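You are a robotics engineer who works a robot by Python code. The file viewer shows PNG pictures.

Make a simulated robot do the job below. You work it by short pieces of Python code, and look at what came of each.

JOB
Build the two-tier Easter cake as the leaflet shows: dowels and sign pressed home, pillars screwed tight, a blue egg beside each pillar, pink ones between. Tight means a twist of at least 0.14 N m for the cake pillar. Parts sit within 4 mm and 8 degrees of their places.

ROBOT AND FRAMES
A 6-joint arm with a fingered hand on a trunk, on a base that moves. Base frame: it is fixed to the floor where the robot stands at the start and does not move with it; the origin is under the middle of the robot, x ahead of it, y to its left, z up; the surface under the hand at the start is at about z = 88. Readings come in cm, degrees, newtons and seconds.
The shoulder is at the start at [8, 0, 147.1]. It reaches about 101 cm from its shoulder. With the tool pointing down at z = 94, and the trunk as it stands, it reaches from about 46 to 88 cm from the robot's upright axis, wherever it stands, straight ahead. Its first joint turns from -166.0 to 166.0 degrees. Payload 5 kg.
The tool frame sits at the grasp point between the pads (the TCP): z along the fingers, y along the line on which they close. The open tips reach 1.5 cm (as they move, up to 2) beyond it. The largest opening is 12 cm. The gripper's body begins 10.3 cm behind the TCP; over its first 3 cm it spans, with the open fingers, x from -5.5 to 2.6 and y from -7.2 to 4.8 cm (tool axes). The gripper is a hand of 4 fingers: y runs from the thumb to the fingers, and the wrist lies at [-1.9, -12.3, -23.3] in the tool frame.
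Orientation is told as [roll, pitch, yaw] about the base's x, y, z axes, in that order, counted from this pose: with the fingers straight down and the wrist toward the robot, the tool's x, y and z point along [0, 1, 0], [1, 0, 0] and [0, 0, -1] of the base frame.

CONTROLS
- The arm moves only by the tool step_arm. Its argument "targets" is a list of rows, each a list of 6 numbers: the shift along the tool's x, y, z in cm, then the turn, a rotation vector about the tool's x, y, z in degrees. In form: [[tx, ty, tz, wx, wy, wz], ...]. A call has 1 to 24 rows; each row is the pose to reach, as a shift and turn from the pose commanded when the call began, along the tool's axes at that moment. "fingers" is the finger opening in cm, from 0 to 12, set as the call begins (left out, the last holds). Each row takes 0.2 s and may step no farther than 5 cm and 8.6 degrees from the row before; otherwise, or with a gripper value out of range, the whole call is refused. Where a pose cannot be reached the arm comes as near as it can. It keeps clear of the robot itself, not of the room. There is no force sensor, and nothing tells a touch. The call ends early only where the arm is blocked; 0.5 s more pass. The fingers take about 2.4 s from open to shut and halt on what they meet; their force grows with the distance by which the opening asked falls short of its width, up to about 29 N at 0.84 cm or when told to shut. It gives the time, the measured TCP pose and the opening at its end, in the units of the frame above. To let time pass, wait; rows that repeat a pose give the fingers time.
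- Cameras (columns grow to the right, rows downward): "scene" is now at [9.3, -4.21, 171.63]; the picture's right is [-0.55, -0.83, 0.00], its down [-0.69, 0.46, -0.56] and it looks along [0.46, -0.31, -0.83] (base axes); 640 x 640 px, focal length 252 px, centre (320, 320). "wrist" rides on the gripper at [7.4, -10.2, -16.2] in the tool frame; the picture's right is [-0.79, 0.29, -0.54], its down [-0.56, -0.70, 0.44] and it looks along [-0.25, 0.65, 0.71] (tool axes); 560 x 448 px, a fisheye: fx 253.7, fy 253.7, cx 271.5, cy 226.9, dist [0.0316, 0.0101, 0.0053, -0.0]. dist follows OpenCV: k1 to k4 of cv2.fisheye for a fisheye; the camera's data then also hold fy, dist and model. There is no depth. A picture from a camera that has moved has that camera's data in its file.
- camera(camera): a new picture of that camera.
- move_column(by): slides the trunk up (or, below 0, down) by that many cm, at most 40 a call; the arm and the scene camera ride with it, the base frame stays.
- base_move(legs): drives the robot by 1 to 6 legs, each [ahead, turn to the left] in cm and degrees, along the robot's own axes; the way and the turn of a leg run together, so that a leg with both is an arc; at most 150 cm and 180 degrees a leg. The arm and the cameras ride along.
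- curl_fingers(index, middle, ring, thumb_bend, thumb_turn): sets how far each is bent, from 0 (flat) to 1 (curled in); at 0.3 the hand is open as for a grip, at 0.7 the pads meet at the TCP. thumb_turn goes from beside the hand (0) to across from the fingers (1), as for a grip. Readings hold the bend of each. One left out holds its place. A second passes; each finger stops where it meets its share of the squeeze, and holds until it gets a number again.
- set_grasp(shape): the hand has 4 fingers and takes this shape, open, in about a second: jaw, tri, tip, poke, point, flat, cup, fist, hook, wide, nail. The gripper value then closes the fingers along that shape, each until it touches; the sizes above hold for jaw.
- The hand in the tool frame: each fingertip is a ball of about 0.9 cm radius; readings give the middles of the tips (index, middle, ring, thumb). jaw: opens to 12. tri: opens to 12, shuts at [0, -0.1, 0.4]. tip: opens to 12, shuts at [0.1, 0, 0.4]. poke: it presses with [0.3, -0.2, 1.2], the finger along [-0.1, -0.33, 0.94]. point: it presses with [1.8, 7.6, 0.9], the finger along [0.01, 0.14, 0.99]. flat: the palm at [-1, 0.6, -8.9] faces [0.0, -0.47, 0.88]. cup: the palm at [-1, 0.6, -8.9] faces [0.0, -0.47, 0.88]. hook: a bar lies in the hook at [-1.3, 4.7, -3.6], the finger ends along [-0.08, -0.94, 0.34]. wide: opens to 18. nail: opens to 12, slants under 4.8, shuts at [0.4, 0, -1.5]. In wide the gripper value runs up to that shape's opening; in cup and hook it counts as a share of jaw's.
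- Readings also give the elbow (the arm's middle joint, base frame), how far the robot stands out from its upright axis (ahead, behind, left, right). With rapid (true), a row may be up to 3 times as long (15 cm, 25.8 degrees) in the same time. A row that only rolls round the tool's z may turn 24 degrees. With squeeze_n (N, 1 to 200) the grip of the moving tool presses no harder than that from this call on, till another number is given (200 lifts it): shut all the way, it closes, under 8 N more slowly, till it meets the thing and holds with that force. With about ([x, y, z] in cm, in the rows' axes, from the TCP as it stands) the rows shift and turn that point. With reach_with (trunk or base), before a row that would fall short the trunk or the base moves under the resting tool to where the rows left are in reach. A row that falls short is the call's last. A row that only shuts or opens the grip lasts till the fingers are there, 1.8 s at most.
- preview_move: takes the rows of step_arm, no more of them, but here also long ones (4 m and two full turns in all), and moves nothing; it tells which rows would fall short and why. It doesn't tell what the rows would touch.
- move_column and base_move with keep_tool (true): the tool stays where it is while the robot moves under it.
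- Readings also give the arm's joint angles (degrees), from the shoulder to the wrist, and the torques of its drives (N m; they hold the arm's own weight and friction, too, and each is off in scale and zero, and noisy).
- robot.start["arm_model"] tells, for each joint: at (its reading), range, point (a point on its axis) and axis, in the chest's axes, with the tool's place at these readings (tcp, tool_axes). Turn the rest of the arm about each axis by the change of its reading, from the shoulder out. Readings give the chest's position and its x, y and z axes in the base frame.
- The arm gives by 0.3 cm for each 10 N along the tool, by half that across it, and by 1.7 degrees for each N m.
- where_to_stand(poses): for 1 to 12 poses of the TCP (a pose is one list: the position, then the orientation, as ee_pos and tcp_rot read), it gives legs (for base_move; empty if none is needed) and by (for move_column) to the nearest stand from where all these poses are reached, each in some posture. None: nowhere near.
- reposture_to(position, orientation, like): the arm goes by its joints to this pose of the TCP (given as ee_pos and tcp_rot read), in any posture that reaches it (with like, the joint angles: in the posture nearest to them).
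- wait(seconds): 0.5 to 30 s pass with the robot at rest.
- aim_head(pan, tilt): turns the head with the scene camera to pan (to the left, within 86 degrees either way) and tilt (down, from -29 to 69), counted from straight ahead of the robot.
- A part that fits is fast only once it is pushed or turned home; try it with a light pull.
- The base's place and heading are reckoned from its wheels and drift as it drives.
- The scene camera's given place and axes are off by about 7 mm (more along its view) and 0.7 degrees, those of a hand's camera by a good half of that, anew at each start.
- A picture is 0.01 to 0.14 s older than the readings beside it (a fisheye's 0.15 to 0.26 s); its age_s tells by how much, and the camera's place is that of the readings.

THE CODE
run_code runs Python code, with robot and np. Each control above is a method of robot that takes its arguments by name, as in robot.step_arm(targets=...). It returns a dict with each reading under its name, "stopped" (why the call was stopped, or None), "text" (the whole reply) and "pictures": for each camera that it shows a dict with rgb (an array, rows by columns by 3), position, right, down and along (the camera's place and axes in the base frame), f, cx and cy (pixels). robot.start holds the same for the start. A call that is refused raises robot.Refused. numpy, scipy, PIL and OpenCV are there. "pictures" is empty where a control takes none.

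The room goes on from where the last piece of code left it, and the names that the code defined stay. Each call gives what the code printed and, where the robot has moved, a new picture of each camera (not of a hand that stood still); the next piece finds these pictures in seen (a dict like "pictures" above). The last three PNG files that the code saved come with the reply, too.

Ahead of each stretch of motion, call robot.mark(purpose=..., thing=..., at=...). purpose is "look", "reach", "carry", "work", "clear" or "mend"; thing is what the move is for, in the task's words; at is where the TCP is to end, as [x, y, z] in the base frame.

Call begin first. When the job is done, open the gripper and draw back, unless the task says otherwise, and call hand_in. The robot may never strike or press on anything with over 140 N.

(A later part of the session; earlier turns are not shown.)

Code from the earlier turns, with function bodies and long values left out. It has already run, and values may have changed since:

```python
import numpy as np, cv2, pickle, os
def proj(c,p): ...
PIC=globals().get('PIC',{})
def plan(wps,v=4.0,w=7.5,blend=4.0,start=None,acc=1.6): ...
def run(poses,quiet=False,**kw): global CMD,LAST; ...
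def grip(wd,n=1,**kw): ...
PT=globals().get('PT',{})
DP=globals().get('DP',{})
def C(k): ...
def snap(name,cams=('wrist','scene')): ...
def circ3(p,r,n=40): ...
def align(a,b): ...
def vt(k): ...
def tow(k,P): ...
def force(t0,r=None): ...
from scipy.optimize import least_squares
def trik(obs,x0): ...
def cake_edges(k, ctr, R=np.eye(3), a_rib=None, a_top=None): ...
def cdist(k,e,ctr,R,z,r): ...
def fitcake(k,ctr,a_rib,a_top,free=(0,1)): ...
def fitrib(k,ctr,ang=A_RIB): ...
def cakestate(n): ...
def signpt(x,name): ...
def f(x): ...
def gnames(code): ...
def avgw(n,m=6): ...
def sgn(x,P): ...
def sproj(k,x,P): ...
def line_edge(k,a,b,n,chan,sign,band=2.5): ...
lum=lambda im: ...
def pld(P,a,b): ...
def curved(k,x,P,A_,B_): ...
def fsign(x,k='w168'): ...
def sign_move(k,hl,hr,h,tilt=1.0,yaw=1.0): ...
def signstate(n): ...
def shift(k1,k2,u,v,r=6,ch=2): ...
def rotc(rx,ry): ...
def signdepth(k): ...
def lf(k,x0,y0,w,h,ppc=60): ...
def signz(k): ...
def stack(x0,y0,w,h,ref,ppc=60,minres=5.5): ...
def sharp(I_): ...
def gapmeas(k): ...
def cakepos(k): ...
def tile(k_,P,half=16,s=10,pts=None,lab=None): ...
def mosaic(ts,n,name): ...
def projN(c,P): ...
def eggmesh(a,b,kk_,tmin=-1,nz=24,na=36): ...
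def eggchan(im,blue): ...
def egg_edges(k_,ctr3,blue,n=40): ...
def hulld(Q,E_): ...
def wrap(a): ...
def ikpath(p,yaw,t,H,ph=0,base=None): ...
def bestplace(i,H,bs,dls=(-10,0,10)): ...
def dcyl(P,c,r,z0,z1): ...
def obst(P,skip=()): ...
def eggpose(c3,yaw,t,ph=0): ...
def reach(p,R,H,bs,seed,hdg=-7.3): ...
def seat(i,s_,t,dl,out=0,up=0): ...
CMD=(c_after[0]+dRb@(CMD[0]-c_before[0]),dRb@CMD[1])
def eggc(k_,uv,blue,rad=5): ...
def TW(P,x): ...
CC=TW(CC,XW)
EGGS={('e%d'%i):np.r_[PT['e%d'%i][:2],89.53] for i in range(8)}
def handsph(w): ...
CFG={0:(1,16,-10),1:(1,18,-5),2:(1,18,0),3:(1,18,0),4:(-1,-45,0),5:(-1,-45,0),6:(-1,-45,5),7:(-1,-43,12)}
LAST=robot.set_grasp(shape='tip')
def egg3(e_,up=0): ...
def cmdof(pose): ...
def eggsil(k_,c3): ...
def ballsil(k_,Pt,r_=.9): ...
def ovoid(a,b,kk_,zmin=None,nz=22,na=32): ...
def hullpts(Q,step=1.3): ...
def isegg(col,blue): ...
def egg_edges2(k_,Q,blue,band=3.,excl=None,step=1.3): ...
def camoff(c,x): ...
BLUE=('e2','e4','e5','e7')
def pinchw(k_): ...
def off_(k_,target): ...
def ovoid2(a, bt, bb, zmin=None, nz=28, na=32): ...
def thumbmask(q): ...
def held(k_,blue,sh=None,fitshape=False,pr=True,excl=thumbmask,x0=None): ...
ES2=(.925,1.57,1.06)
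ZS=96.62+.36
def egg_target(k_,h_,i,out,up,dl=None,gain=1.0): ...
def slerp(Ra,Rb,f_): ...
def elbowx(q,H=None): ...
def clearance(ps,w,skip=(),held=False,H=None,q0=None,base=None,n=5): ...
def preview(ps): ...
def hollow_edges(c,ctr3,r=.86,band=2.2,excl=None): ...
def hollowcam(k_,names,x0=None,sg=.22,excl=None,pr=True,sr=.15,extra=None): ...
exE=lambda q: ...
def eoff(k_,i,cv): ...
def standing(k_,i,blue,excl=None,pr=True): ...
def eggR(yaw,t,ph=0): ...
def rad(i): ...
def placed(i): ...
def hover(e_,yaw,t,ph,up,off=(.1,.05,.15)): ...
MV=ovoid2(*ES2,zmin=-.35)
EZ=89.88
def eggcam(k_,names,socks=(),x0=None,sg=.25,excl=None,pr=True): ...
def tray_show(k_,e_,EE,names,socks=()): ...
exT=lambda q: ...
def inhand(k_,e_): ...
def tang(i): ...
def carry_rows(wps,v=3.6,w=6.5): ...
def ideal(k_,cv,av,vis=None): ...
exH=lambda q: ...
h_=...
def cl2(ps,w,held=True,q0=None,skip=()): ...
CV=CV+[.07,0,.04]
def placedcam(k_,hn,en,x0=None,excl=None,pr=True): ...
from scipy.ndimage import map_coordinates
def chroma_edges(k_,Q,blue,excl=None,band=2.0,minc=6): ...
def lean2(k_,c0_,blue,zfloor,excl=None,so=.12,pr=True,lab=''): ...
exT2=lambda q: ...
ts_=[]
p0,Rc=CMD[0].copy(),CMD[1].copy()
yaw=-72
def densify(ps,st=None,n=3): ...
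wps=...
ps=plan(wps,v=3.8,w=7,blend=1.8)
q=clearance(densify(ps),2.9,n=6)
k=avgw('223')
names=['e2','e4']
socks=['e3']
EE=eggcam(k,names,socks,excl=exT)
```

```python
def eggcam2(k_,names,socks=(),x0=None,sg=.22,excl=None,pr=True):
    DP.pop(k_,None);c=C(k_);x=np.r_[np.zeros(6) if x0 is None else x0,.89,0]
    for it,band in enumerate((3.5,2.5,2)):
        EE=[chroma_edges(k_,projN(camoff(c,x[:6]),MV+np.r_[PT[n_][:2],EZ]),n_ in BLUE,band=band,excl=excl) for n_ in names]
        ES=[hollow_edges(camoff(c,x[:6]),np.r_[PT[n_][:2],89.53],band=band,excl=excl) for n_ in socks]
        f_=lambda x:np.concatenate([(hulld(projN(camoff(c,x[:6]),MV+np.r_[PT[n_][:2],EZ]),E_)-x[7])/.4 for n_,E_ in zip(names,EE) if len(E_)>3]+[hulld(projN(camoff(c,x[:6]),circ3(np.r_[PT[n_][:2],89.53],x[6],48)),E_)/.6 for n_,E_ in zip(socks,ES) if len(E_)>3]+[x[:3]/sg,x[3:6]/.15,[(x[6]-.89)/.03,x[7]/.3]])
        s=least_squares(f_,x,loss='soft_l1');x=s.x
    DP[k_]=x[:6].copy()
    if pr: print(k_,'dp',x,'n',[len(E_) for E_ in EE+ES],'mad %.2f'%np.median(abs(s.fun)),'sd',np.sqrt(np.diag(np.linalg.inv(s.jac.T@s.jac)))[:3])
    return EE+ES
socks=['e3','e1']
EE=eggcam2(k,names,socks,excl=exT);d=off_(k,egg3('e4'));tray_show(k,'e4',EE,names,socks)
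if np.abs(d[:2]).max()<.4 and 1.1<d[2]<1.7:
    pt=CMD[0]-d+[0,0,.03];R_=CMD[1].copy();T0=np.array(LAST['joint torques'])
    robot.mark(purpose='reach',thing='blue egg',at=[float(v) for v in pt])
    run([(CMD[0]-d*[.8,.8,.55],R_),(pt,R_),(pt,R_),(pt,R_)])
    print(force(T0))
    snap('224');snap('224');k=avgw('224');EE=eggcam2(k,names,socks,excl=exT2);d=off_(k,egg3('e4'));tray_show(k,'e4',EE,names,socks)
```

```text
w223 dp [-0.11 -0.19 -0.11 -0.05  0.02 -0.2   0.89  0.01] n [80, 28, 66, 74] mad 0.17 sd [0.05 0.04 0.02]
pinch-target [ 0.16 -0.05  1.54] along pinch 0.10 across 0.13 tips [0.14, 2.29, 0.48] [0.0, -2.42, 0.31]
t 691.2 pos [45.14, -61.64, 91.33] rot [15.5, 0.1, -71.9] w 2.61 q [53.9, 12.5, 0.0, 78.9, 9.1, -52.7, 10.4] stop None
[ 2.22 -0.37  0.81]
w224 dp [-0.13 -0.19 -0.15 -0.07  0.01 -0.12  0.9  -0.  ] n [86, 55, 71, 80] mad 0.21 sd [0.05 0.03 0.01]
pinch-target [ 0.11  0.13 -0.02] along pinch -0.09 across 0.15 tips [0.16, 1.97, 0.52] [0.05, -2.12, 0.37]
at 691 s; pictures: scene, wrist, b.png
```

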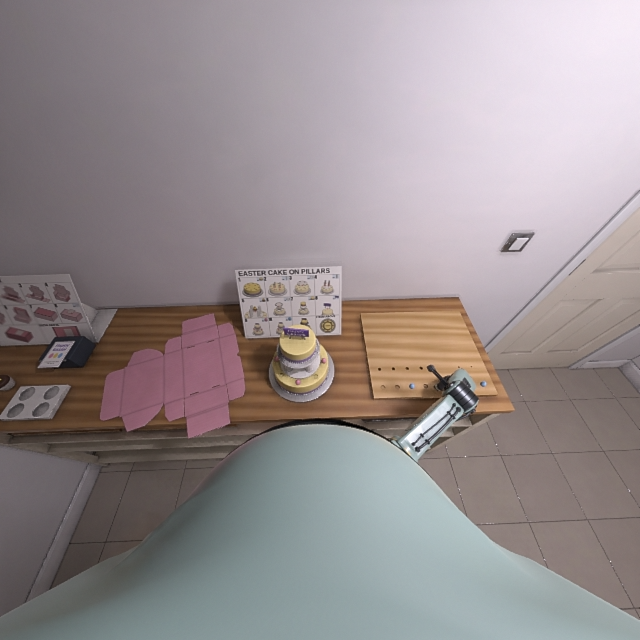

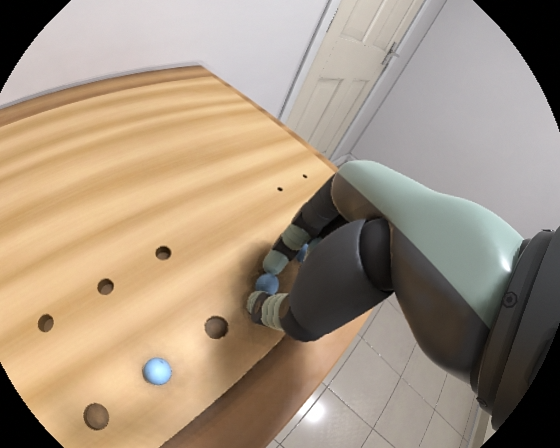

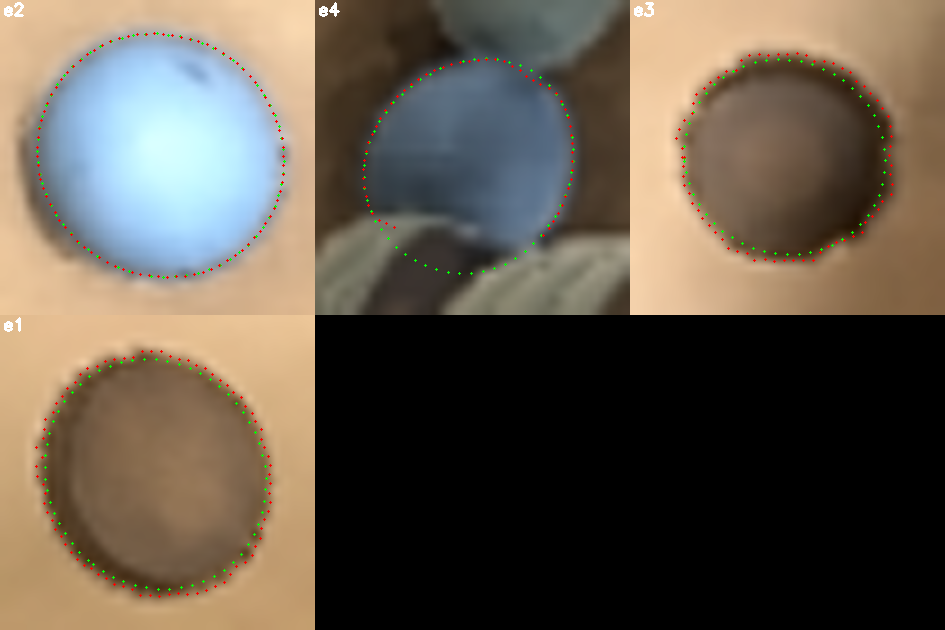

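```python
yh=vt(k)[1][:,1]*[1,1,0];yh/=np.linalg.norm(yh);xh=np.array([-yh[1],yh[0],0])
pt=CMD[0]-xh*.07+yh*.04
run([(pt,R_),(pt,R_),(pt,R_)])
snap('225');snap('225');k=avgw('225');EE=eggcam2(k,names,socks,excl=exT2);d=off_(k,egg3('e4'))
def closeon(e_,n,names,socks,kprev,blue=True):
    global h_,CV,k
    grip(0,2,squeeze_n=5)
    snap(n);snap(n);k=avgw(n);eggcam2(k,[x for x in names if x!=e_],socks,x0=DP[kprev],excl=exT2);off_(k,egg3(e_))
    h_=inhand(k,e_);CV=h_['cv'];print(CV,force(T0))
    mosaic([tile(kk,h_['c']+[0,0,.3],half=20,s=11,pts=[hullpts(projN(C(kk),MV+h_['c']))[0]],lab=kk) for kk in (kprev,k)],2,'b.png')
if abs(d@xh)<.13 and abs(d@yh)<.15 and d[2]<.15: closeon('e4','226',names,socks,k)
```

```text
t 691.9 pos [45.15, -61.92, 91.44] rot [15.5, 0.1, -71.9] w 2.75 q [53.9, 12.7, 0.0, 78.8, 9.1, -52.8, 10.4] stop None
w225 dp [-0.07 -0.13 -0.16 -0.07  0.05 -0.18  0.9   0.02] n [86, 49, 70, 80] mad 0.20 sd [0.05 0.03 0.01]
pinch-target [ 0.16 -0.03  0.1 ] along pinch 0.08 across 0.15 tips [0.01, 2.27, 0.48] [-0.01, -2.46, 0.43]
at 692 s; pictures: scene, wrist
```

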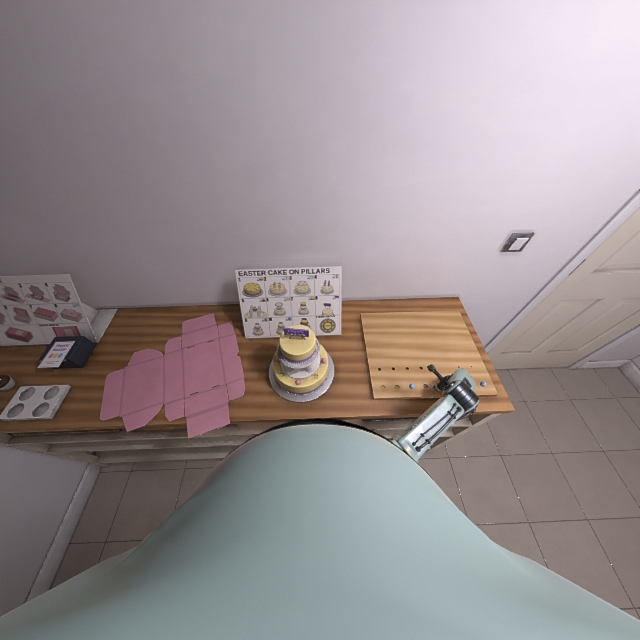

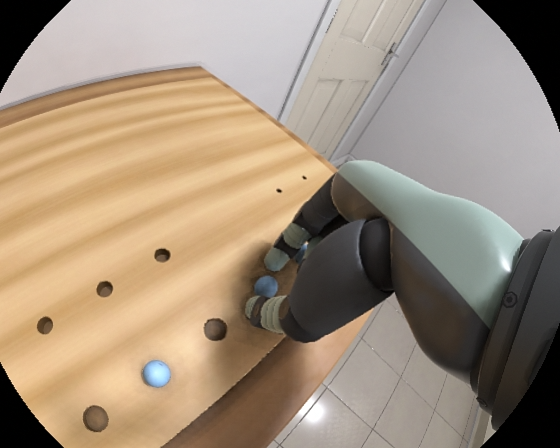

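```python
pt=CMD[0]-xh*.1-[0,0,.05]
run([(pt,R_),(pt,R_),(pt,R_)])
snap('226');snap('226');k=avgw('226');EE=eggcam2(k,names,socks,excl=exT2);d=off_(k,egg3('e4'))
if abs(d@xh)<.14 and abs(d@yh)<.16 and d[2]<.15: closeon('e4','227',names,socks,k)
```

```text
t 692.6 pos [45.1, -61.97, 91.42] rot [15.5, 0.1, -71.9] w 2.89 q [54.0, 12.7, 0.0, 78.7, 9.2, -52.7, 10.3] stop None
w226 dp [-0.08 -0.19 -0.14 -0.09  0.02 -0.17  0.9   0.02] n [86, 50, 71, 80] mad 0.20 sd [0.05 0.03 0.01]
pinch-target [ 0.1  -0.08  0.08] along pinch 0.11 across 0.07 tips [0.01, 2.27, 0.48] [0.12, -2.46, 0.29]
t 694.5 pos [45.08, -62.01, 91.36] rot [15.5, 0.1, -71.9] w 1.02 q [54.1, 12.7, 0.0, 78.8, 9.2, -52.7, 10.2] stop None
w227 dp [-0.08 -0.26 -0.15  0.2   0.   -0.08  0.89  0.02] n [86, 71, 80] mad 0.19 sd [0.05 0.06 0.02]
pinch-target [ 0.1  -0.07 -0.02] along pinch 0.10 across 0.07 tips [0.19, 1.23, 0.52] [0.1, -1.86, 0.35]
[-0.2  -0.32  1.3 ] [ 2.38 -1.66 -0.79]
at 695 s; pictures: scene, wrist, b.png
```

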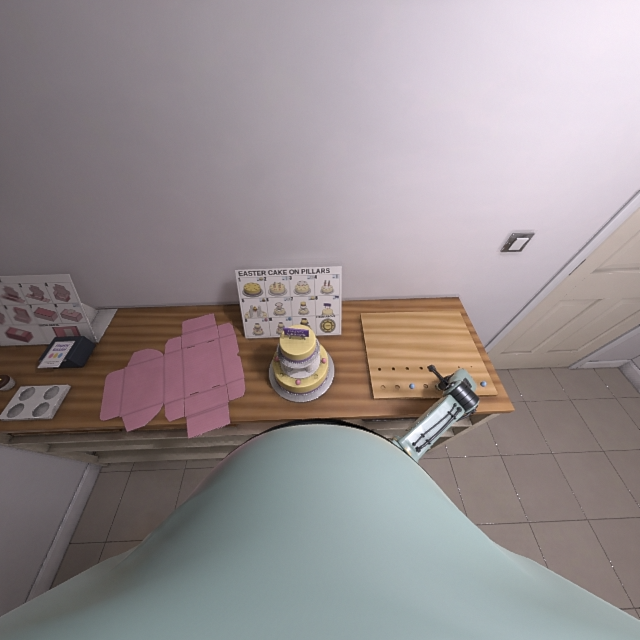

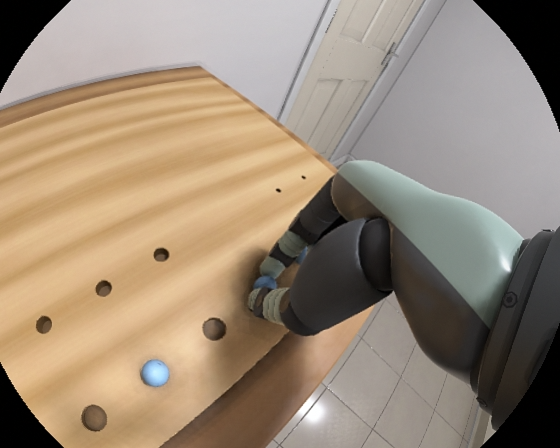

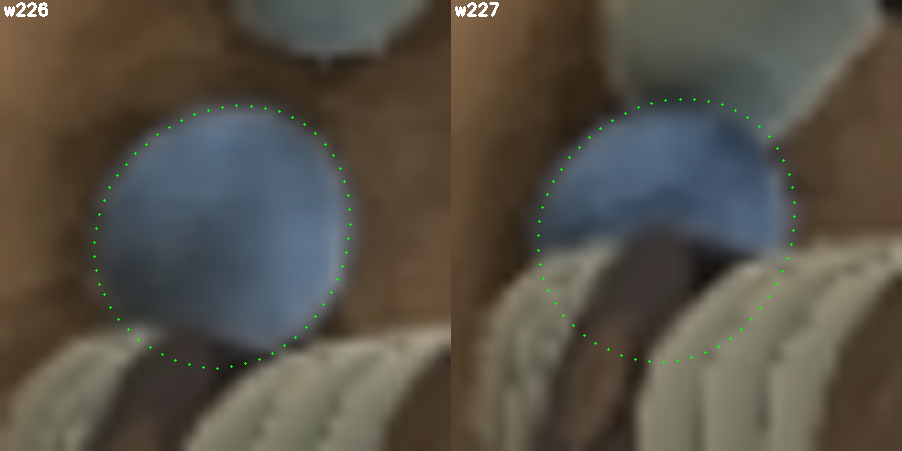

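```python
EGGS.pop('e4')
pe,Re=egg_target(k,h_,3,.9,2.0);pf,Rf=egg_target(k,h_,3,0,0);print(pe,pf,PT['E3'],rad(3))
res=[]
for xx in (51,52,53,54):
  for yw in (-67,-75,-82):
    for zz in (101.5,103,104.5):
      for t in (9,15):
          wps=[(np.array([xx,-27,zz+0.]),eggR(yw,t)),(pe+[-.3,-2.2,(zz-100.5)*.4],slerp(eggR(yw,t),Re,.7)),(pe,Re)]
          ps=carry_rows(wps);mg,ex,b,q=cl2(ps[9:],1.5)
          res.append((round(float(min(ex-1.5,min(b['sign'],b['top'],b['P2'],b['plate']+.5)-1,mg-1)),2),xx,yw,zz,t,round(mg),round(float(ex),1),{n_:round(float(b[n_]),1) for n_ in ('sign','top','plate','P2','base')}))
for r in sorted(res,key=lambda r:-r[0])[:14]: print(r)
```

```text
[ 52.72 -16.72 100.31] [ 53.48 -16.24  98.31] [ 53.85 -16.15  96.62] [-0.85 -0.53  0.  ]
(1.2, 51, -67, 101.5, 9, 23, 2.7, {'sign': 2.8, 'top': 3.5, 'plate': 2.0, 'P2': 4.8, 'base': 1.5})
(1.2, 51, -67, 103, 9, 21, 2.7, {'sign': 3.1, 'top': 3.5, 'plate': 2.0, 'P2': 4.8, 'base': 1.5})
(1.2, 51, -67, 104.5, 9, 20, 2.7, {'sign': 3.5, 'top': 3.5, 'plate': 2.0, 'P2': 4.8, 'base': 1.5})
(1.2, 51, -75, 103, 9, 23, 2.7, {'sign': 2.3, 'top': 3.5, 'plate': 2.0, 'P2': 4.8, 'base': 1.5})
(1.2, 51, -75, 103, 15, 21, 2.7, {'sign': 3.3, 'top': 3.5, 'plate': 2.0, 'P2': 4.8, 'base': 1.5})
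(1.2, 51, -75, 104.5, 9, 21, 2.7, {'sign': 2.8, 'top': 3.5, 'plate': 2.0, 'P2': 4.8, 'base': 1.5})
(1.2, 51, -75, 104.5, 15, 19, 2.7, {'sign': 3.5, 'top': 3.5, 'plate': 2.0, 'P2': 4.8, 'base': 1.5})
(1.2, 51, -82, 101.5, 15, 24, 2.7, {'sign': 2.2, 'top': 3.5, 'plate': 2.0, 'P2': 4.8, 'base': 1.5})
(1.2, 51, -82, 103, 15, 22, 2.7, {'sign': 2.6, 'top': 3.5, 'plate': 2.0, 'P2': 4.8, 'base': 1.5})
(1.2, 51, -82, 104.5, 9, 19, 2.7, {'sign': 2.2, 'top': 3.5, 'plate': 2.0, 'P2': 4.8, 'base': 1.5})
(1.2, 51, -82, 104.5, 15, 20, 2.7, {'sign': 3.1, 'top': 3.5, 'plate': 2.0, 'P2': 4.8, 'base': 1.5})
(1.2, 52, -67, 101.5, 9, 24, 2.7, {'sign': 2.3, 'top': 3.5, 'plate': 2.0, 'P2': 4.8, 'base': 1.5})
(1.2, 52, -67, 103, 9, 22, 2.7, {'sign': 2.7, 'top': 3.5, 'plate': 2.0, 'P2': 4.8, 'base': 1.5})
(1.2, 52, -67, 104.5, 9, 21, 2.7, {'sign': 3.2, 'top': 3.5, 'plate': 2.0, 'P2': 4.8, 'base': 1.5})
at 695 s; pictures: none, as the robot has not moved
```

```python
wps=[(np.array([52,-27,103.]),eggR(-71,12)),(pe+[-.3,-2.2,1.0],slerp(eggR(-71,12),Re,.7)),(pe,Re)]
ps=carry_rows(wps);dn=densify(ps[2:])
q=clearance(dn,1.5,held=True,n=9);clearance([(pf,Rf)],2.8,q0=q);preview(ps)
mg,ex,b,q=cl2(dn,1.5)
if mg>3 and ex>2.3 and min(b['sign'],b['top'],b['plate'])>1.5:
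    robot.mark(purpose='carry',thing='blue egg',at=[float(v) for v in pf])
    run(ps+[ps[-1]])
    snap('228');snap('228');k=avgw('228')
    for n_ in ['E%d'%i for i in range(8)]: print(n_,proj(C(k),PT[n_]))
```

```text
rows 55 margin 22 elbow 2.7 step 2 [-14. -13.   0. 123. -31. -84.  73.] [('base', (1.46, 54, 40)), ('tray', (1.69, 0, 40)), ('stud', (1.87, 54, 40)), ('plate', (2.04, 54, 8)), ('pill', (2.35, 48, 40)), ('sign', (2.83, 39, 28)), ('e5', (2.96, 0, 0)), ('top', (3.48, 48, 8)), ('e2', (3.94, 11, 40))]
rows 1 margin 28 elbow 3.1 step 0 [-15. -13.   0. 119. -31. -82.  75.] [('base', (0.41, 0, 0)), ('stud', (0.6, 0, 6)), ('plate', (1.3, 0, 9)), ('pill', (1.89, 0, 6)), ('P4', (2.62, 0, 7))]
preview: every row is in reach
fingertips at the last pose, as now bent (base frame): [[53.6, -17.6, 100.0], [50.0, -17.3, 106.4], [47.8, -17.8, 106.6], [52.2, -14.8, 100.1]]
t 699.1 pos [52.83, -16.71, 100.24] rot [15.3, 0.0, -66.9] w 0.83 q [-14.5, -13.3, 0.0, 122.7, -30.4, -83.5, 72.9] stop None
E0 [126.19 194.45]
E1 [187.11 195.34]
E2 [234.58 231.02]
E3 [246.25 291.97]
E4 [201.01 350.55]
E5 [116.34 356.05]
E6 [ 63.32 298.41]
E7 [ 74.66 231.29]
at 699 s; pictures: scene, wrist
```

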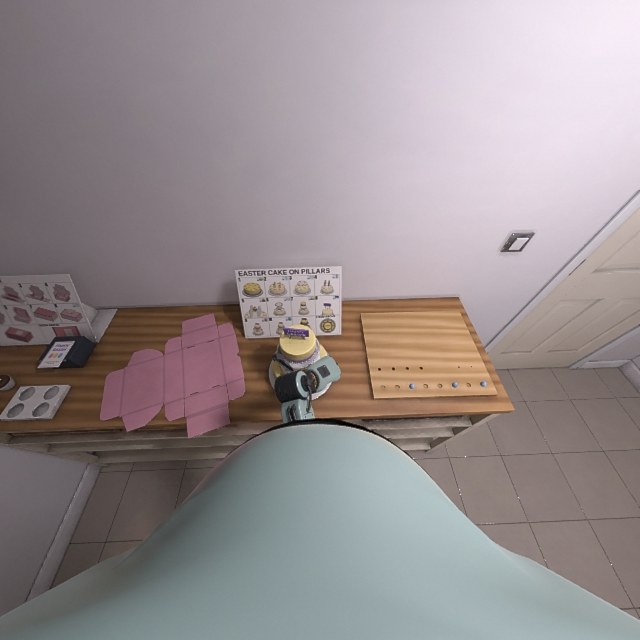

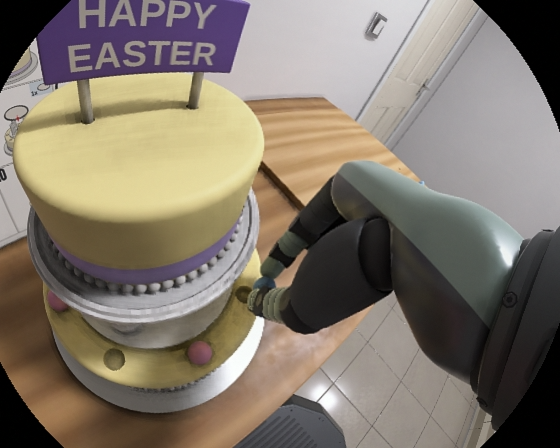

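```python
def cakecam(k_,hn,en,x0=None,sg=.22,excl=None,pr=True,exe=None):
    DP.pop(k_,None);c=C(k_);x0=np.zeros(6) if x0 is None else np.array(x0,float);x=x0.copy()
    for band in(3,2,1.6):
        EE=[hollow_edges(camoff(c,x),PT[n_],band=band,excl=excl) for n_ in hn]
        EG=[chroma_edges(k_,projN(camoff(c,x),MV+np.r_[PT['E%d'%i][:2],ZS]),i%2==1,band=max(band,2),excl=exe or excl) for i in en]
        f_=lambda x:np.concatenate([hulld(projN(camoff(c,x),circ3(PT[n_],.865,64)),E_)/.45 for n_,E_ in zip(hn,EE) if len(E_)>5]+[hulld(projN(camoff(c,x),MV+np.r_[PT['E%d'%i][:2],ZS]),E_)/.7 for i,E_ in zip(en,EG) if len(E_)>5]+[(x[:3]-x0[:3])/sg,(x[3:6]-x0[3:])/(sg*.7)])
        s=least_squares(f_,x,loss='soft_l1');x=s.x
    DP[k_]=x.copy()
    if pr: print(k_,'dp',x,'n',[len(E_) for E_ in EE+EG],'mad %.2f'%np.median(abs(s.fun)))
    mosaic([tile(k_,PT[n_],half=17,s=8,pts=[projN(C(k_),circ3(PT[n_],.865,32)),E_],lab=n_) for n_,E_ in zip(hn,EE)]+[tile(k_,np.r_[PT['E%d'%i][:2],97.3],half=17,s=8,pts=[hullpts(projN(C(k_),MV+np.r_[PT['E%d'%i][:2],ZS]))[0],E_],lab='egg%d'%i) for i,E_ in zip(en,EG)],4,'c.png')
    return EE+EG
print(LAST['fingertips'],LAST['gripper_width'])
EE=cakecam(k,['E5','E3'],[4],excl=exT)
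d=eoff(k,3,CV)
def cmp_(ka,kb,i=None):
    mosaic([tile(ka,tow(ka,CV)+[0,0,.3],half=22,s=10,pts=[ideal(ka,CV,h_['av'])],lab=ka),tile(kb,tow(kb,CV)+[0,0,.3],half=22,s=10,pts=[ideal(kb,CV,h_['av'])]+([] if i is None else [projN(C(kb),circ3(PT['E%d'%i],.86,32))]),lab=kb)],2,'b.png')
cmp_('w227',k)
```

```text
[[0.19, 1.23, 0.52], [-1.12, -0.39, -6.69], [-3.34, -0.53, -7.58], [0.08, -1.74, 0.37]] 0.83
w228 dp [ 0.07 -0.21 -0.09 -0.21  0.02 -0.12] n [69, 36, 75] mad 0.26
egg-seat [-0.96 -0.64  2.05] along 0.20 across -1.13
at 699 s; pictures: c.png, b.png
```

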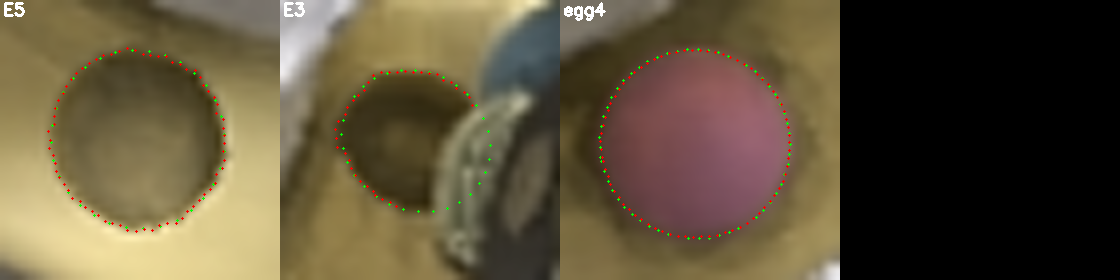

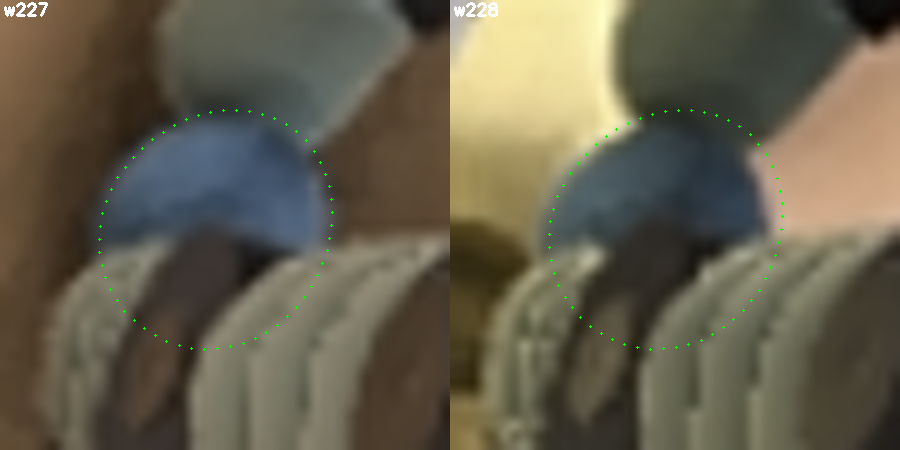

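```python
exP=lambda q:(243<q[0]<330 and 287.0<q[1]<340) or np.hypot(q[0]-272.5,q[1]-265.5)<11.3
def heldshift(k_,cv,av,blue,excl=exP,pr=True):
    R_=vt(k_)[1];ax=R_@av;xh=R_[:,0]-ax*(ax@R_[:,0]);xh/=np.linalg.norm(xh);yh=np.cross(xh,ax)
    M0=tow(k_,cv)+ovoid2(*ES2)@align(np.array([0,0,1.]),ax).T;x=np.zeros(3)
    for band in(2.5,2,2):
        E_=chroma_edges(k_,projN(C(k_),M0+x[0]*xh+x[1]*yh+x[2]*ax),blue,band=band,excl=excl)
        s=least_squares(lambda x:np.r_[hulld(projN(C(k_),M0+x[0]*xh+x[1]*yh+x[2]*ax),E_)/.35,x[0]/.2,x[1]/.04,x[2]/.2],x,loss='soft_l1');x=s.x
    if pr: print(k_,'shift across %.2f along %.2f up %.2f'%tuple(x),'n',len(E_),'mad %.2f'%np.median(abs(s.fun)))
    return R_.T@(x[0]*xh+x[1]*yh+x[2]*ax),E_
a,Ea=heldshift('w227',CV,h_['av'],True);b_,Eb=heldshift('w228',CV,h_['av'],True);print(a,b_)
mosaic([tile(kk,tow(kk,CV)+[0,0,.3],half=22,s=10,pts=[ideal(kk,CV+s_,h_['av']),E_],lab=kk) for kk,s_,E_ in (('w227',a,Ea),('w228',b_,Eb))],2,'b.png')
d=eoff(k,3,CV+b_)
```

```text
w227 shift across 0.02 along -0.02 up -0.10 n 31 mad 0.31
w228 shift across 0.02 along -0.03 up -0.28 n 35 mad 0.26
[-0.01 -0.02  0.1 ] [-0.06 -0.03  0.28]
egg-seat [-0.96 -0.6   1.76] along 0.17 across -1.12
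at 699 s; pictures: b.png
```

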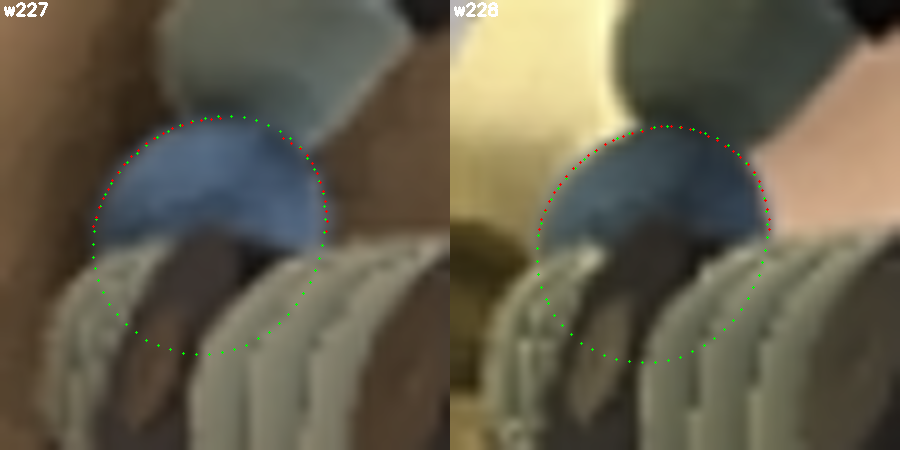

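```python
CV=CV+b_-a;d=eoff(k,3,CV)
R_=CMD[1].copy();c0=CMD[0].copy();pt=c0-d+[0,0,.6]
run([(c0-d*[.6,.6,0]-[0,0,.25],R_),(c0-d+[0,0,1.2],R_),(pt,R_),(pt,R_),(pt,R_)])
snap('229');snap('229');k=avgw('229')
EE=cakecam(k,['E5'],[4],x0=DP['w228'],sg=.12,excl=exT)
d=eoff(k,3,CV);print(LAST['fingertips']);heldshift(k,CV,h_['av'],True)
cmp_('w228',k,3)
```

```text
egg-seat [-0.96 -0.63  1.86] along 0.20 across -1.13
t 700.2 pos [53.74, -15.88, 99.07] rot [15.3, 0.0, -66.8] w 0.83 q [-15.7, -12.2, 0.0, 119.6, -31.1, -82.3, 75.0] stop None
w229 dp [ 0.03 -0.17 -0.15 -0.2   0.04 -0.09] n [74, 80] mad 0.23
egg-seat [-0.03  0.11  0.52] along -0.12 across 0.02
[[0.19, 1.23, 0.52], [-1.12, -0.39, -6.69], [-3.34, -0.53, -7.58], [0.08, -1.74, 0.37]]
w229 shift across -0.09 along 0.01 up -0.22 n 30 mad 0.62
at 700 s; pictures: scene, wrist, c.png, b.png
```

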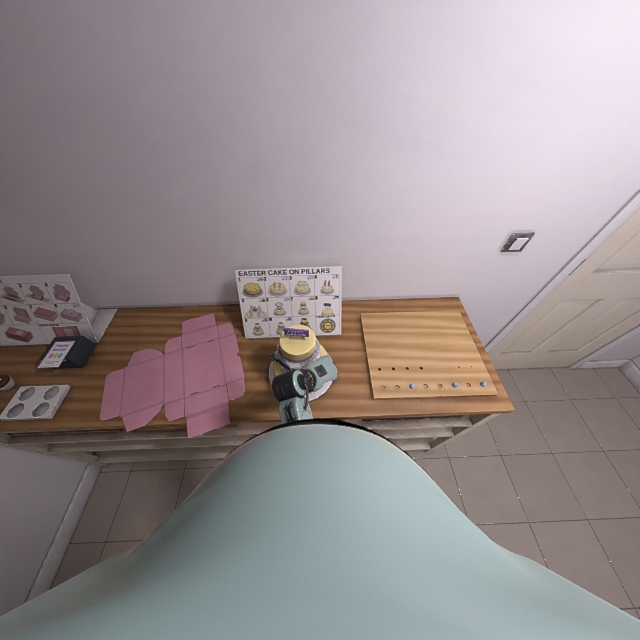

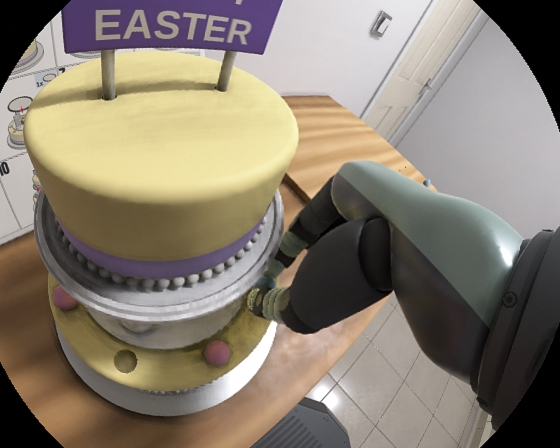

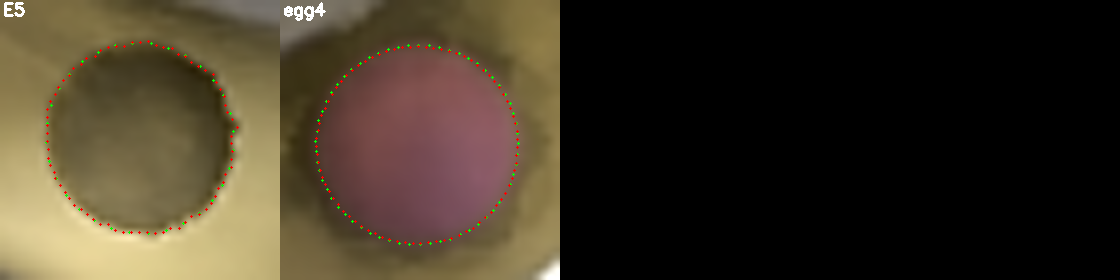

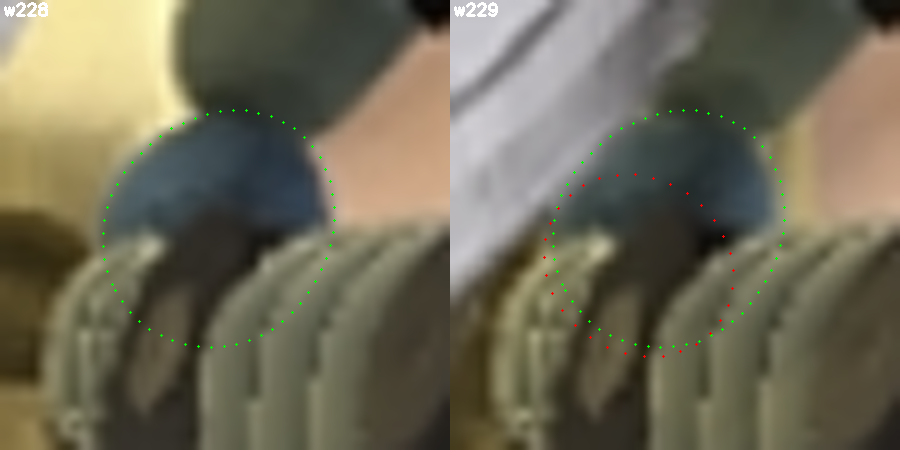

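```python
d=np.array([-.02,.08,.5]);c0=CMD[0].copy();T0=np.array(LAST['joint torques'])
pt=c0-d
run([(c0-d*[1,1,.5],R_),(pt,R_),(pt,R_),(pt,R_)])
print(force(T0))
snap('230');snap('230');k=avgw('230')
EE=cakecam(k,['E5'],[4],x0=DP['w229'],sg=.12,excl=exT)
d=eoff(k,3,CV);print(LAST['fingertips'])
cmp_('w229',k,3)
```

```text
t 701.1 pos [53.9, -16.0, 98.63] rot [15.3, 0.0, -66.8] w 0.83 q [-15.5, -12.2, 0.0, 118.9, -31.0, -81.7, 75.2] stop None
[-1.53  0.71  1.7 ]
w230 dp [ 0.03 -0.21 -0.08 -0.21  0.03 -0.12] n [76, 81] mad 0.20
egg-seat [0.07 0.03 0.11] along -0.00 across 0.07
[[0.19, 1.23, 0.52], [-1.12, -0.39, -6.69], [-3.34, -0.53, -7.58], [0.08, -1.74, 0.37]]
at 701 s; pictures: scene, wrist, c.png, b.png
```

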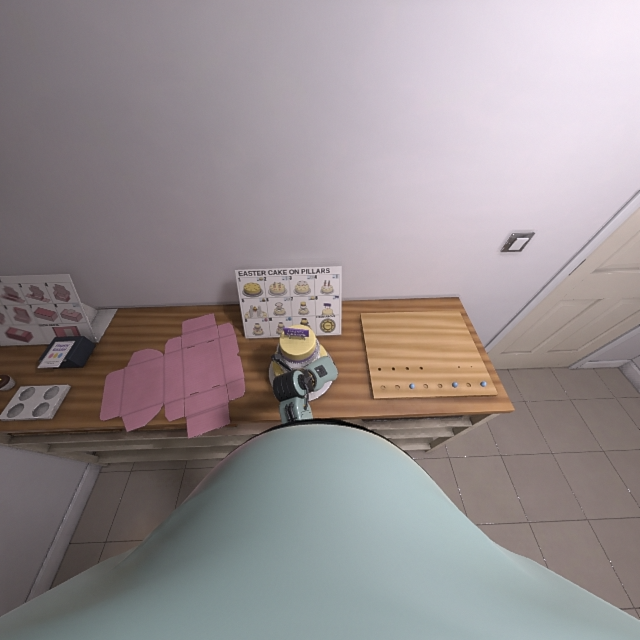

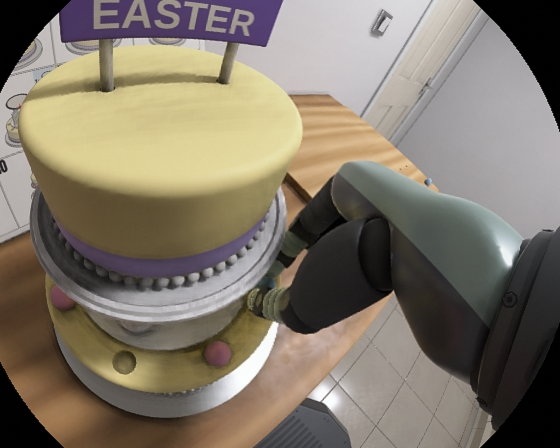

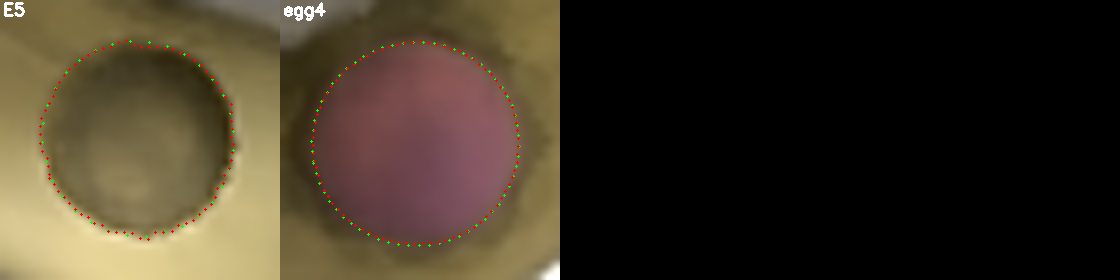

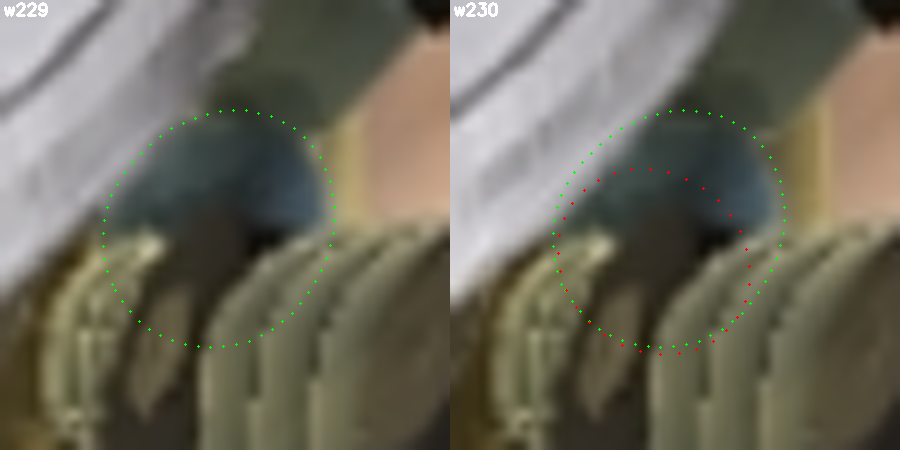

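```python
pt=CMD[0]-[.03,.02,.16]
run([(pt,R_),(pt,R_),(pt,R_)])
print(force(T0))
snap('231');snap('231');k=avgw('231')
EE=cakecam(k,['E5'],[4],x0=DP['w230'],sg=.12,excl=exT)
d=eoff(k,3,CV);print(LAST['fingertips'])
cmp_('w230',k,3)
```

```text
t 701.8 pos [53.86, -16.04, 98.41] rot [15.3, 0.0, -66.8] w 0.81 q [-15.5, -12.3, 0.0, 118.6, -31.1, -81.3, 75.4] stop None
[-2.37  0.08  2.52]
w231 dp [ 0.07 -0.21 -0.04 -0.22  0.04 -0.08] n [77, 82] mad 0.22
egg-seat [ 0.04  0.   -0.05] along 0.02 across 0.04
[[0.19, 1.23, 0.52], [-1.12, -0.39, -6.69], [-3.34, -0.53, -7.58], [0.04, -1.72, 0.35]]
at 702 s; pictures: scene, wrist, c.png, b.png
```

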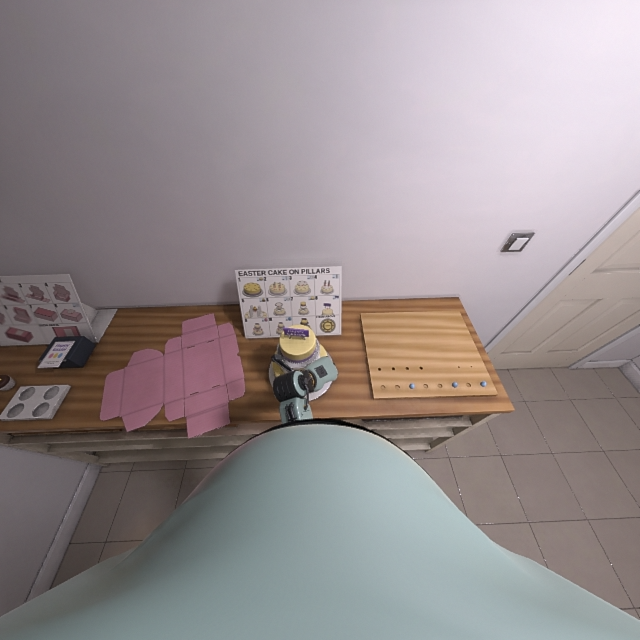

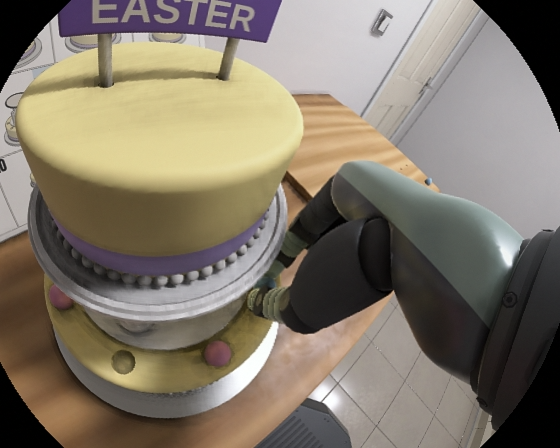

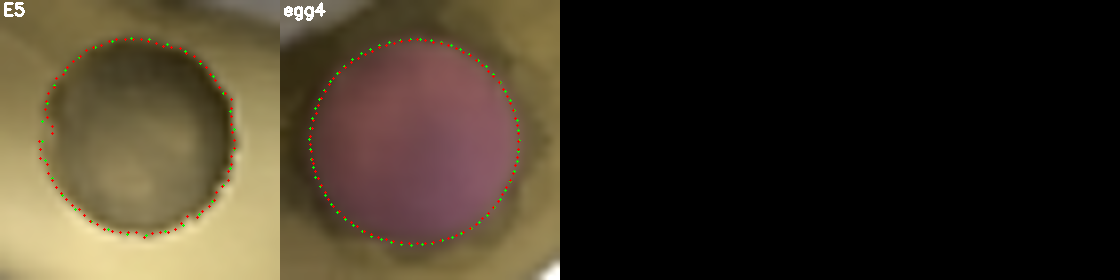

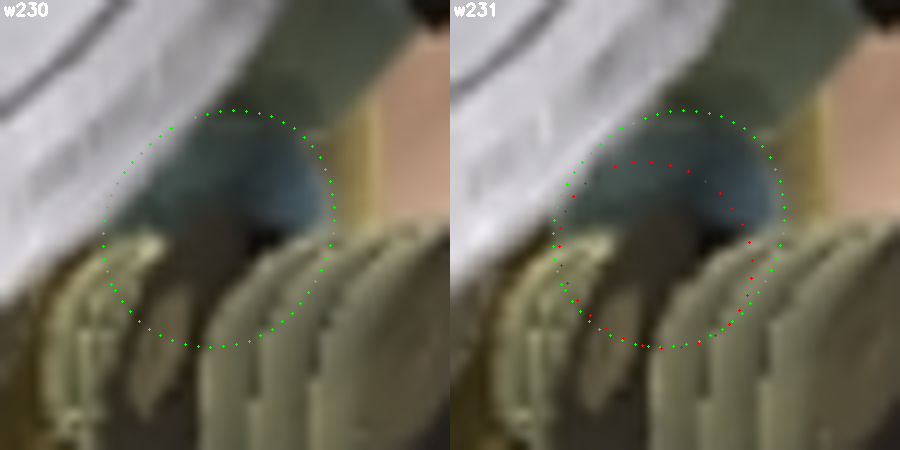

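```python
robot.mark(purpose='clear',thing='blue egg',at=[float(v) for v in CMD[0]])
grip(2.8,1);placed(3)
snap('232');snap('232');k=avgw('232');EE=cakecam(k,['E5'],[4],x0=DP['w231'],sg=.12,excl=exT)
ts_=[]
for kk,c_,zf,bl,lab in [('w226',np.r_[PT['e4'][:2],EZ],89.53,True,'tray e4'),(k,np.r_[PT['E3'][:2],ZS],96.62,True,'E3'),(k,np.r_[PT['E4'][:2],ZS],96.62,False,'E4')]:
    r_=lean2(kk,c_,bl,zf,excl=exT2,lab=lab);ts_.append(tile(kk,c_+[0,0,.3],half=17,s=10,pts=[r_['ideal'],r_['E']],lab=lab))
mosaic(ts_,3,'b.png')
```

```text
t 703.5 pos [53.87, -16.02, 98.4] rot [15.3, 0.0, -66.8] w 2.76 q [-15.5, -12.3, 0.0, 118.6, -31.1, -81.3, 75.4] stop None
w232 dp [ 0.05 -0.23 -0.05 -0.23  0.05 -0.02] n [77, 82] mad 0.22
w226 tray e4 offset [-0.01 -0.01  0.02] lean xy [0.9 6. ] sideways 1.1±2.0 away -6.0±2.2 view [ 0.04 -1.  ] grow 0.18 n 49 mad 0.08
w232 E3 offset [-0.13  0.09 -0.07] lean xy [ 6.9 -8.2] sideways 5.8±2.6 away 9.0±4.1 view [ 0.13 -0.99] grow -0.23 n 37 mad 0.34
w232 E4 offset [-0.01 -0.01 -0.01] lean xy [-1.2  2.2] sideways -1.1±2.0 away -2.2±2.2 view [ 0.04 -1.  ] grow -0.09 n 82 mad 0.09
at 704 s; pictures: scene, wrist, c.png, b.png
```

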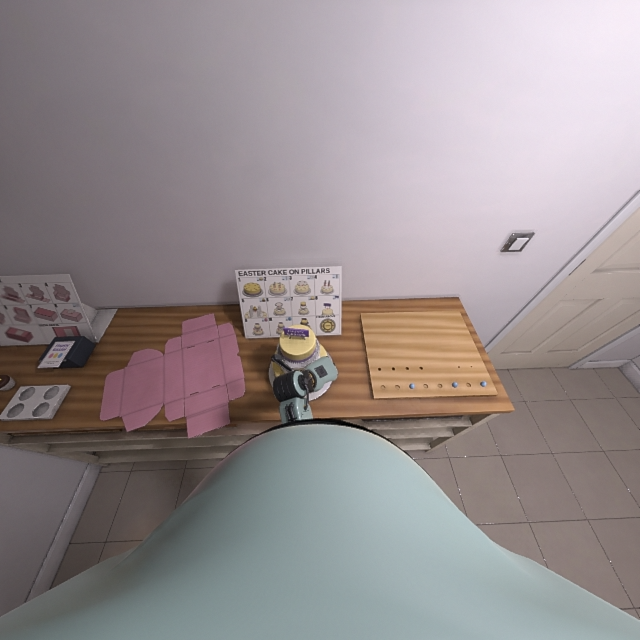

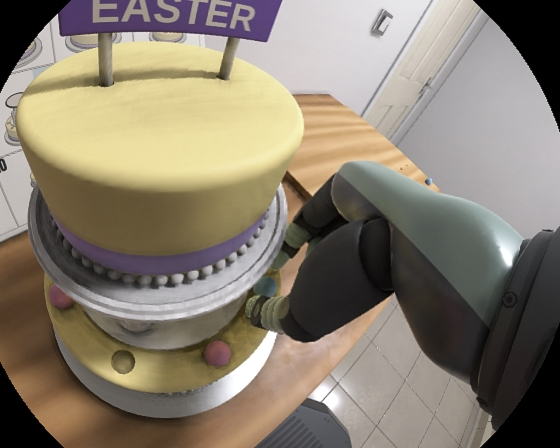

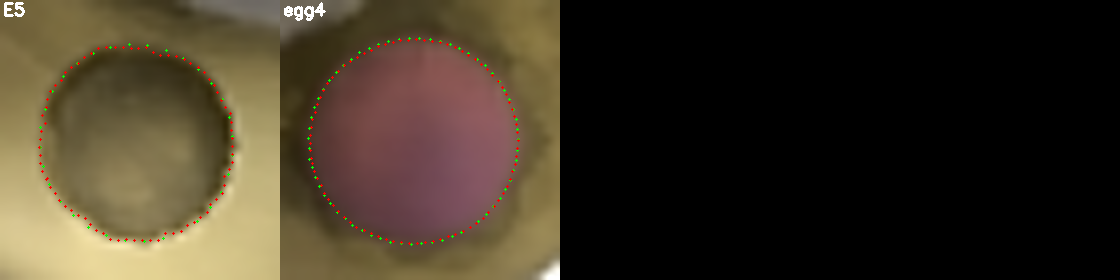

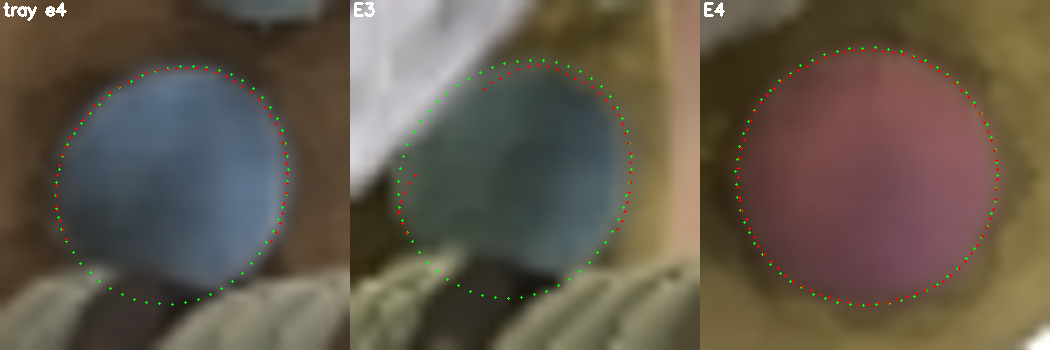

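```python
p0,Rc=CMD[0].copy(),CMD[1].copy()
yaw=18
wps=[(p0+[0,0,2.2]+rad(3)*.9,Rc),(p0+[-1.0,-3,3.4],slerp(eggR(-66,12),Rc,.5)),(np.array([52.5,-28,102.5]),eggR(-48,14)),hover('e2',yaw,18,0,5.5),hover('e2',yaw,18,0,1.4)]
ps=plan(wps,v=3.8,w=7,blend=1.8)
q=clearance(densify(ps),2.9,n=10);preview(ps)
clearance([hover('e2',yaw,18,0,0,off=(0,0,0))],2.9,skip=('e2',),q0=q)
def camat(p,R,k_='w232'):
    c=dict(C(k_));Rr=R@Rc.T;c['position']=p+Rr@(np.array(c['position'])-p0)
    for n_ in('right','down','along'): c[n_]=Rr@np.array(c[n_])
    return c
for j,(p,R) in enumerate(ps):
    c=camat(p,R);o=[]
    for i in (3,2,4):
        e=np.r_[PT['E%d'%i][:2],97.3];v=e-c['position'];f=(105.3-c['position'][2])/v[2];rr=np.linalg.norm((c['position']+f*v-CC)[:2]) if f>0 else 99
        o.append('E%d px %s dist %.0f offv %.0f az %.0f plate %.1f'%(i,proj(c,e).round(),np.linalg.norm(v),np.degrees(np.arctan2(np.hypot(*v[:2]),-v[2])),np.degrees(np.arctan2(v[1],v[0])),rr-7.65))
    print(j,p.round(1),' | '.join(o[:2]))
```

```text
rows 49 margin 16 elbow 2.8 step 5 [ 55.  33.   0.  48.  39. -93. -79.] [('P3', (1.12, 0, 6)), ('e2', (1.2, 48, 6)), ('plate', (1.52, 0, 9)), ('stud', (1.53, 0, 6)), ('base', (1.61, 0, 0)), ('tray', (1.96, 48, 0)), ('pill', (2.1, 0, 6)), ('top', (2.96, 0, 9)), ('P4', (3.27, 0, 6)), ('sign', (3.45, 2, 28))]
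preview: every row is in reach
fingertips at the last pose, as now bent (base frame): [[49.2, -50.3, 92.3], [47.6, -54.0, 97.9], [47.8, -56.4, 98.0], [44.7, -51.9, 92.4]]
rows 1 margin 25 elbow 23.0 step 0 [ 55.  35.   0.  43.  39. -90. -81.] [('tray', (0.41, 0, 0)), ('e5', (10.65, 0, 19)), ('e7', (18.09, 0, 27)), ('leaf', (19.38, 0, 15)), ('base', (28.94, 0, 3))]
0 [ 53.3 -16.4  99.5] E3 px [257. 290.] dist 22 offv 27 az -80 plate 0.5 | E2 px [243. 226.] dist 25 offv 39 az -63 plate -2.0
1 [ 52.8 -18.2 101.3] E3 px [234. 305.] dist 23 offv 22 az -77 plate 0.7 | E2 px [223. 241.] dist 26 offv 34 az -58 plate -1.5
2 [ 52.6 -21.4 102. ] E3 px [202. 323.] dist 23 offv 15 az -60 plate 1.3 | E2 px [201. 255.] dist 25 offv 29 az -47 plate -0.4
3 [ 52.6 -24.6 102.2] E3 px [167. 333.] dist 23 offv 11 az -21 plate 2.2 | E2 px [177. 263.] dist 25 offv 27 az -29 plate 0.9
4 [ 52.4 -27.8 102.4] E3 px [128. 333.] dist 23 offv 15 az 20 plate 3.2 | E2 px [151. 265.] dist 25 offv 27 az -9 plate 2.2
5 [ 51.9 -30.2 102. ] E3 px [ 98. 316.] dist 24 offv 22 az 36 plate 4.3 | E2 px [132. 253.] dist 25 offv 30 az 6 plate 3.5
6 [ 51.4 -32.6 101.4] E3 px [ 73. 291.] dist 25 offv 29 az 43 plate 5.6 | E2 px [116. 234.] dist 26 offv 35 az 17 plate 4.9
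7 [ 50.8 -35.  100.8] E3 px [ 55. 261.] dist 26 offv 36 az 48 plate 6.9 | E2 px [105. 213.] dist 27 offv 40 az 26 plate 6.3
8 [ 50.2 -37.4 100.2] E3 px [ 46. 229.] dist 28 offv 43 az 52 plate 8.4 | E2 px [ 99. 191.] dist 29 offv 45 az 33 plate 7.9
9 [ 49.6 -39.8  99.7] E3 px [ 44. 198.] dist 30 offv 49 az 55 plate 9.9 | E2 px [ 99. 169.] dist 31 offv 50 az 38 plate 9.6
10 [ 49.  -42.1  99.1] E3 px [ 50. 169.] dist 33 offv 54 az 57 plate 11.5 | E2 px [104. 148.] dist 33 offv 54 az 43 plate 11.3
11 [ 48.5 -44.5  98.5] E3 px [ 62. 143.] dist 35 offv 58 az 59 plate 13.3 | E2 px [113. 129.] dist 35 offv 58 az 47 plate 13.2
12 [ 47.9 -46.9  97.9] E3 px [ 78. 121.] dist 38 offv 61 az 61 plate 15.1 | E2 px [127. 112.] dist 38 offv 61 az 50 plate 15.1
13 [ 47.3 -49.3  97.4] E3 px [ 97. 103.] dist 41 offv 65 az 63 plate 17.1 | E2 px [143.  99.] dist 41 offv 64 az 53 plate 17.2
14 [ 46.8 -51.2  96.2] E3 px [116.  87.] dist 43 offv 68 az 65 plate 19.6 | E2 px [160.  86.] dist 43 offv 67 az 55 plate 19.8
15 [ 46.8 -51.4  93.8] E3 px [115.  71.] dist 43 offv 71 az 65 plate 23.1 | E2 px [160.  70.] dist 42 offv 71 az 55 plate 23.3
16 [ 46.8 -51.4  92.8] E3 px [115.  64.] dist 42 offv 72 az 65 plate 24.9 | E2 px [161.  64.] dist 42 offv 72 az 55 plate 25.0
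at 704 s; pictures: scene, wrist
```

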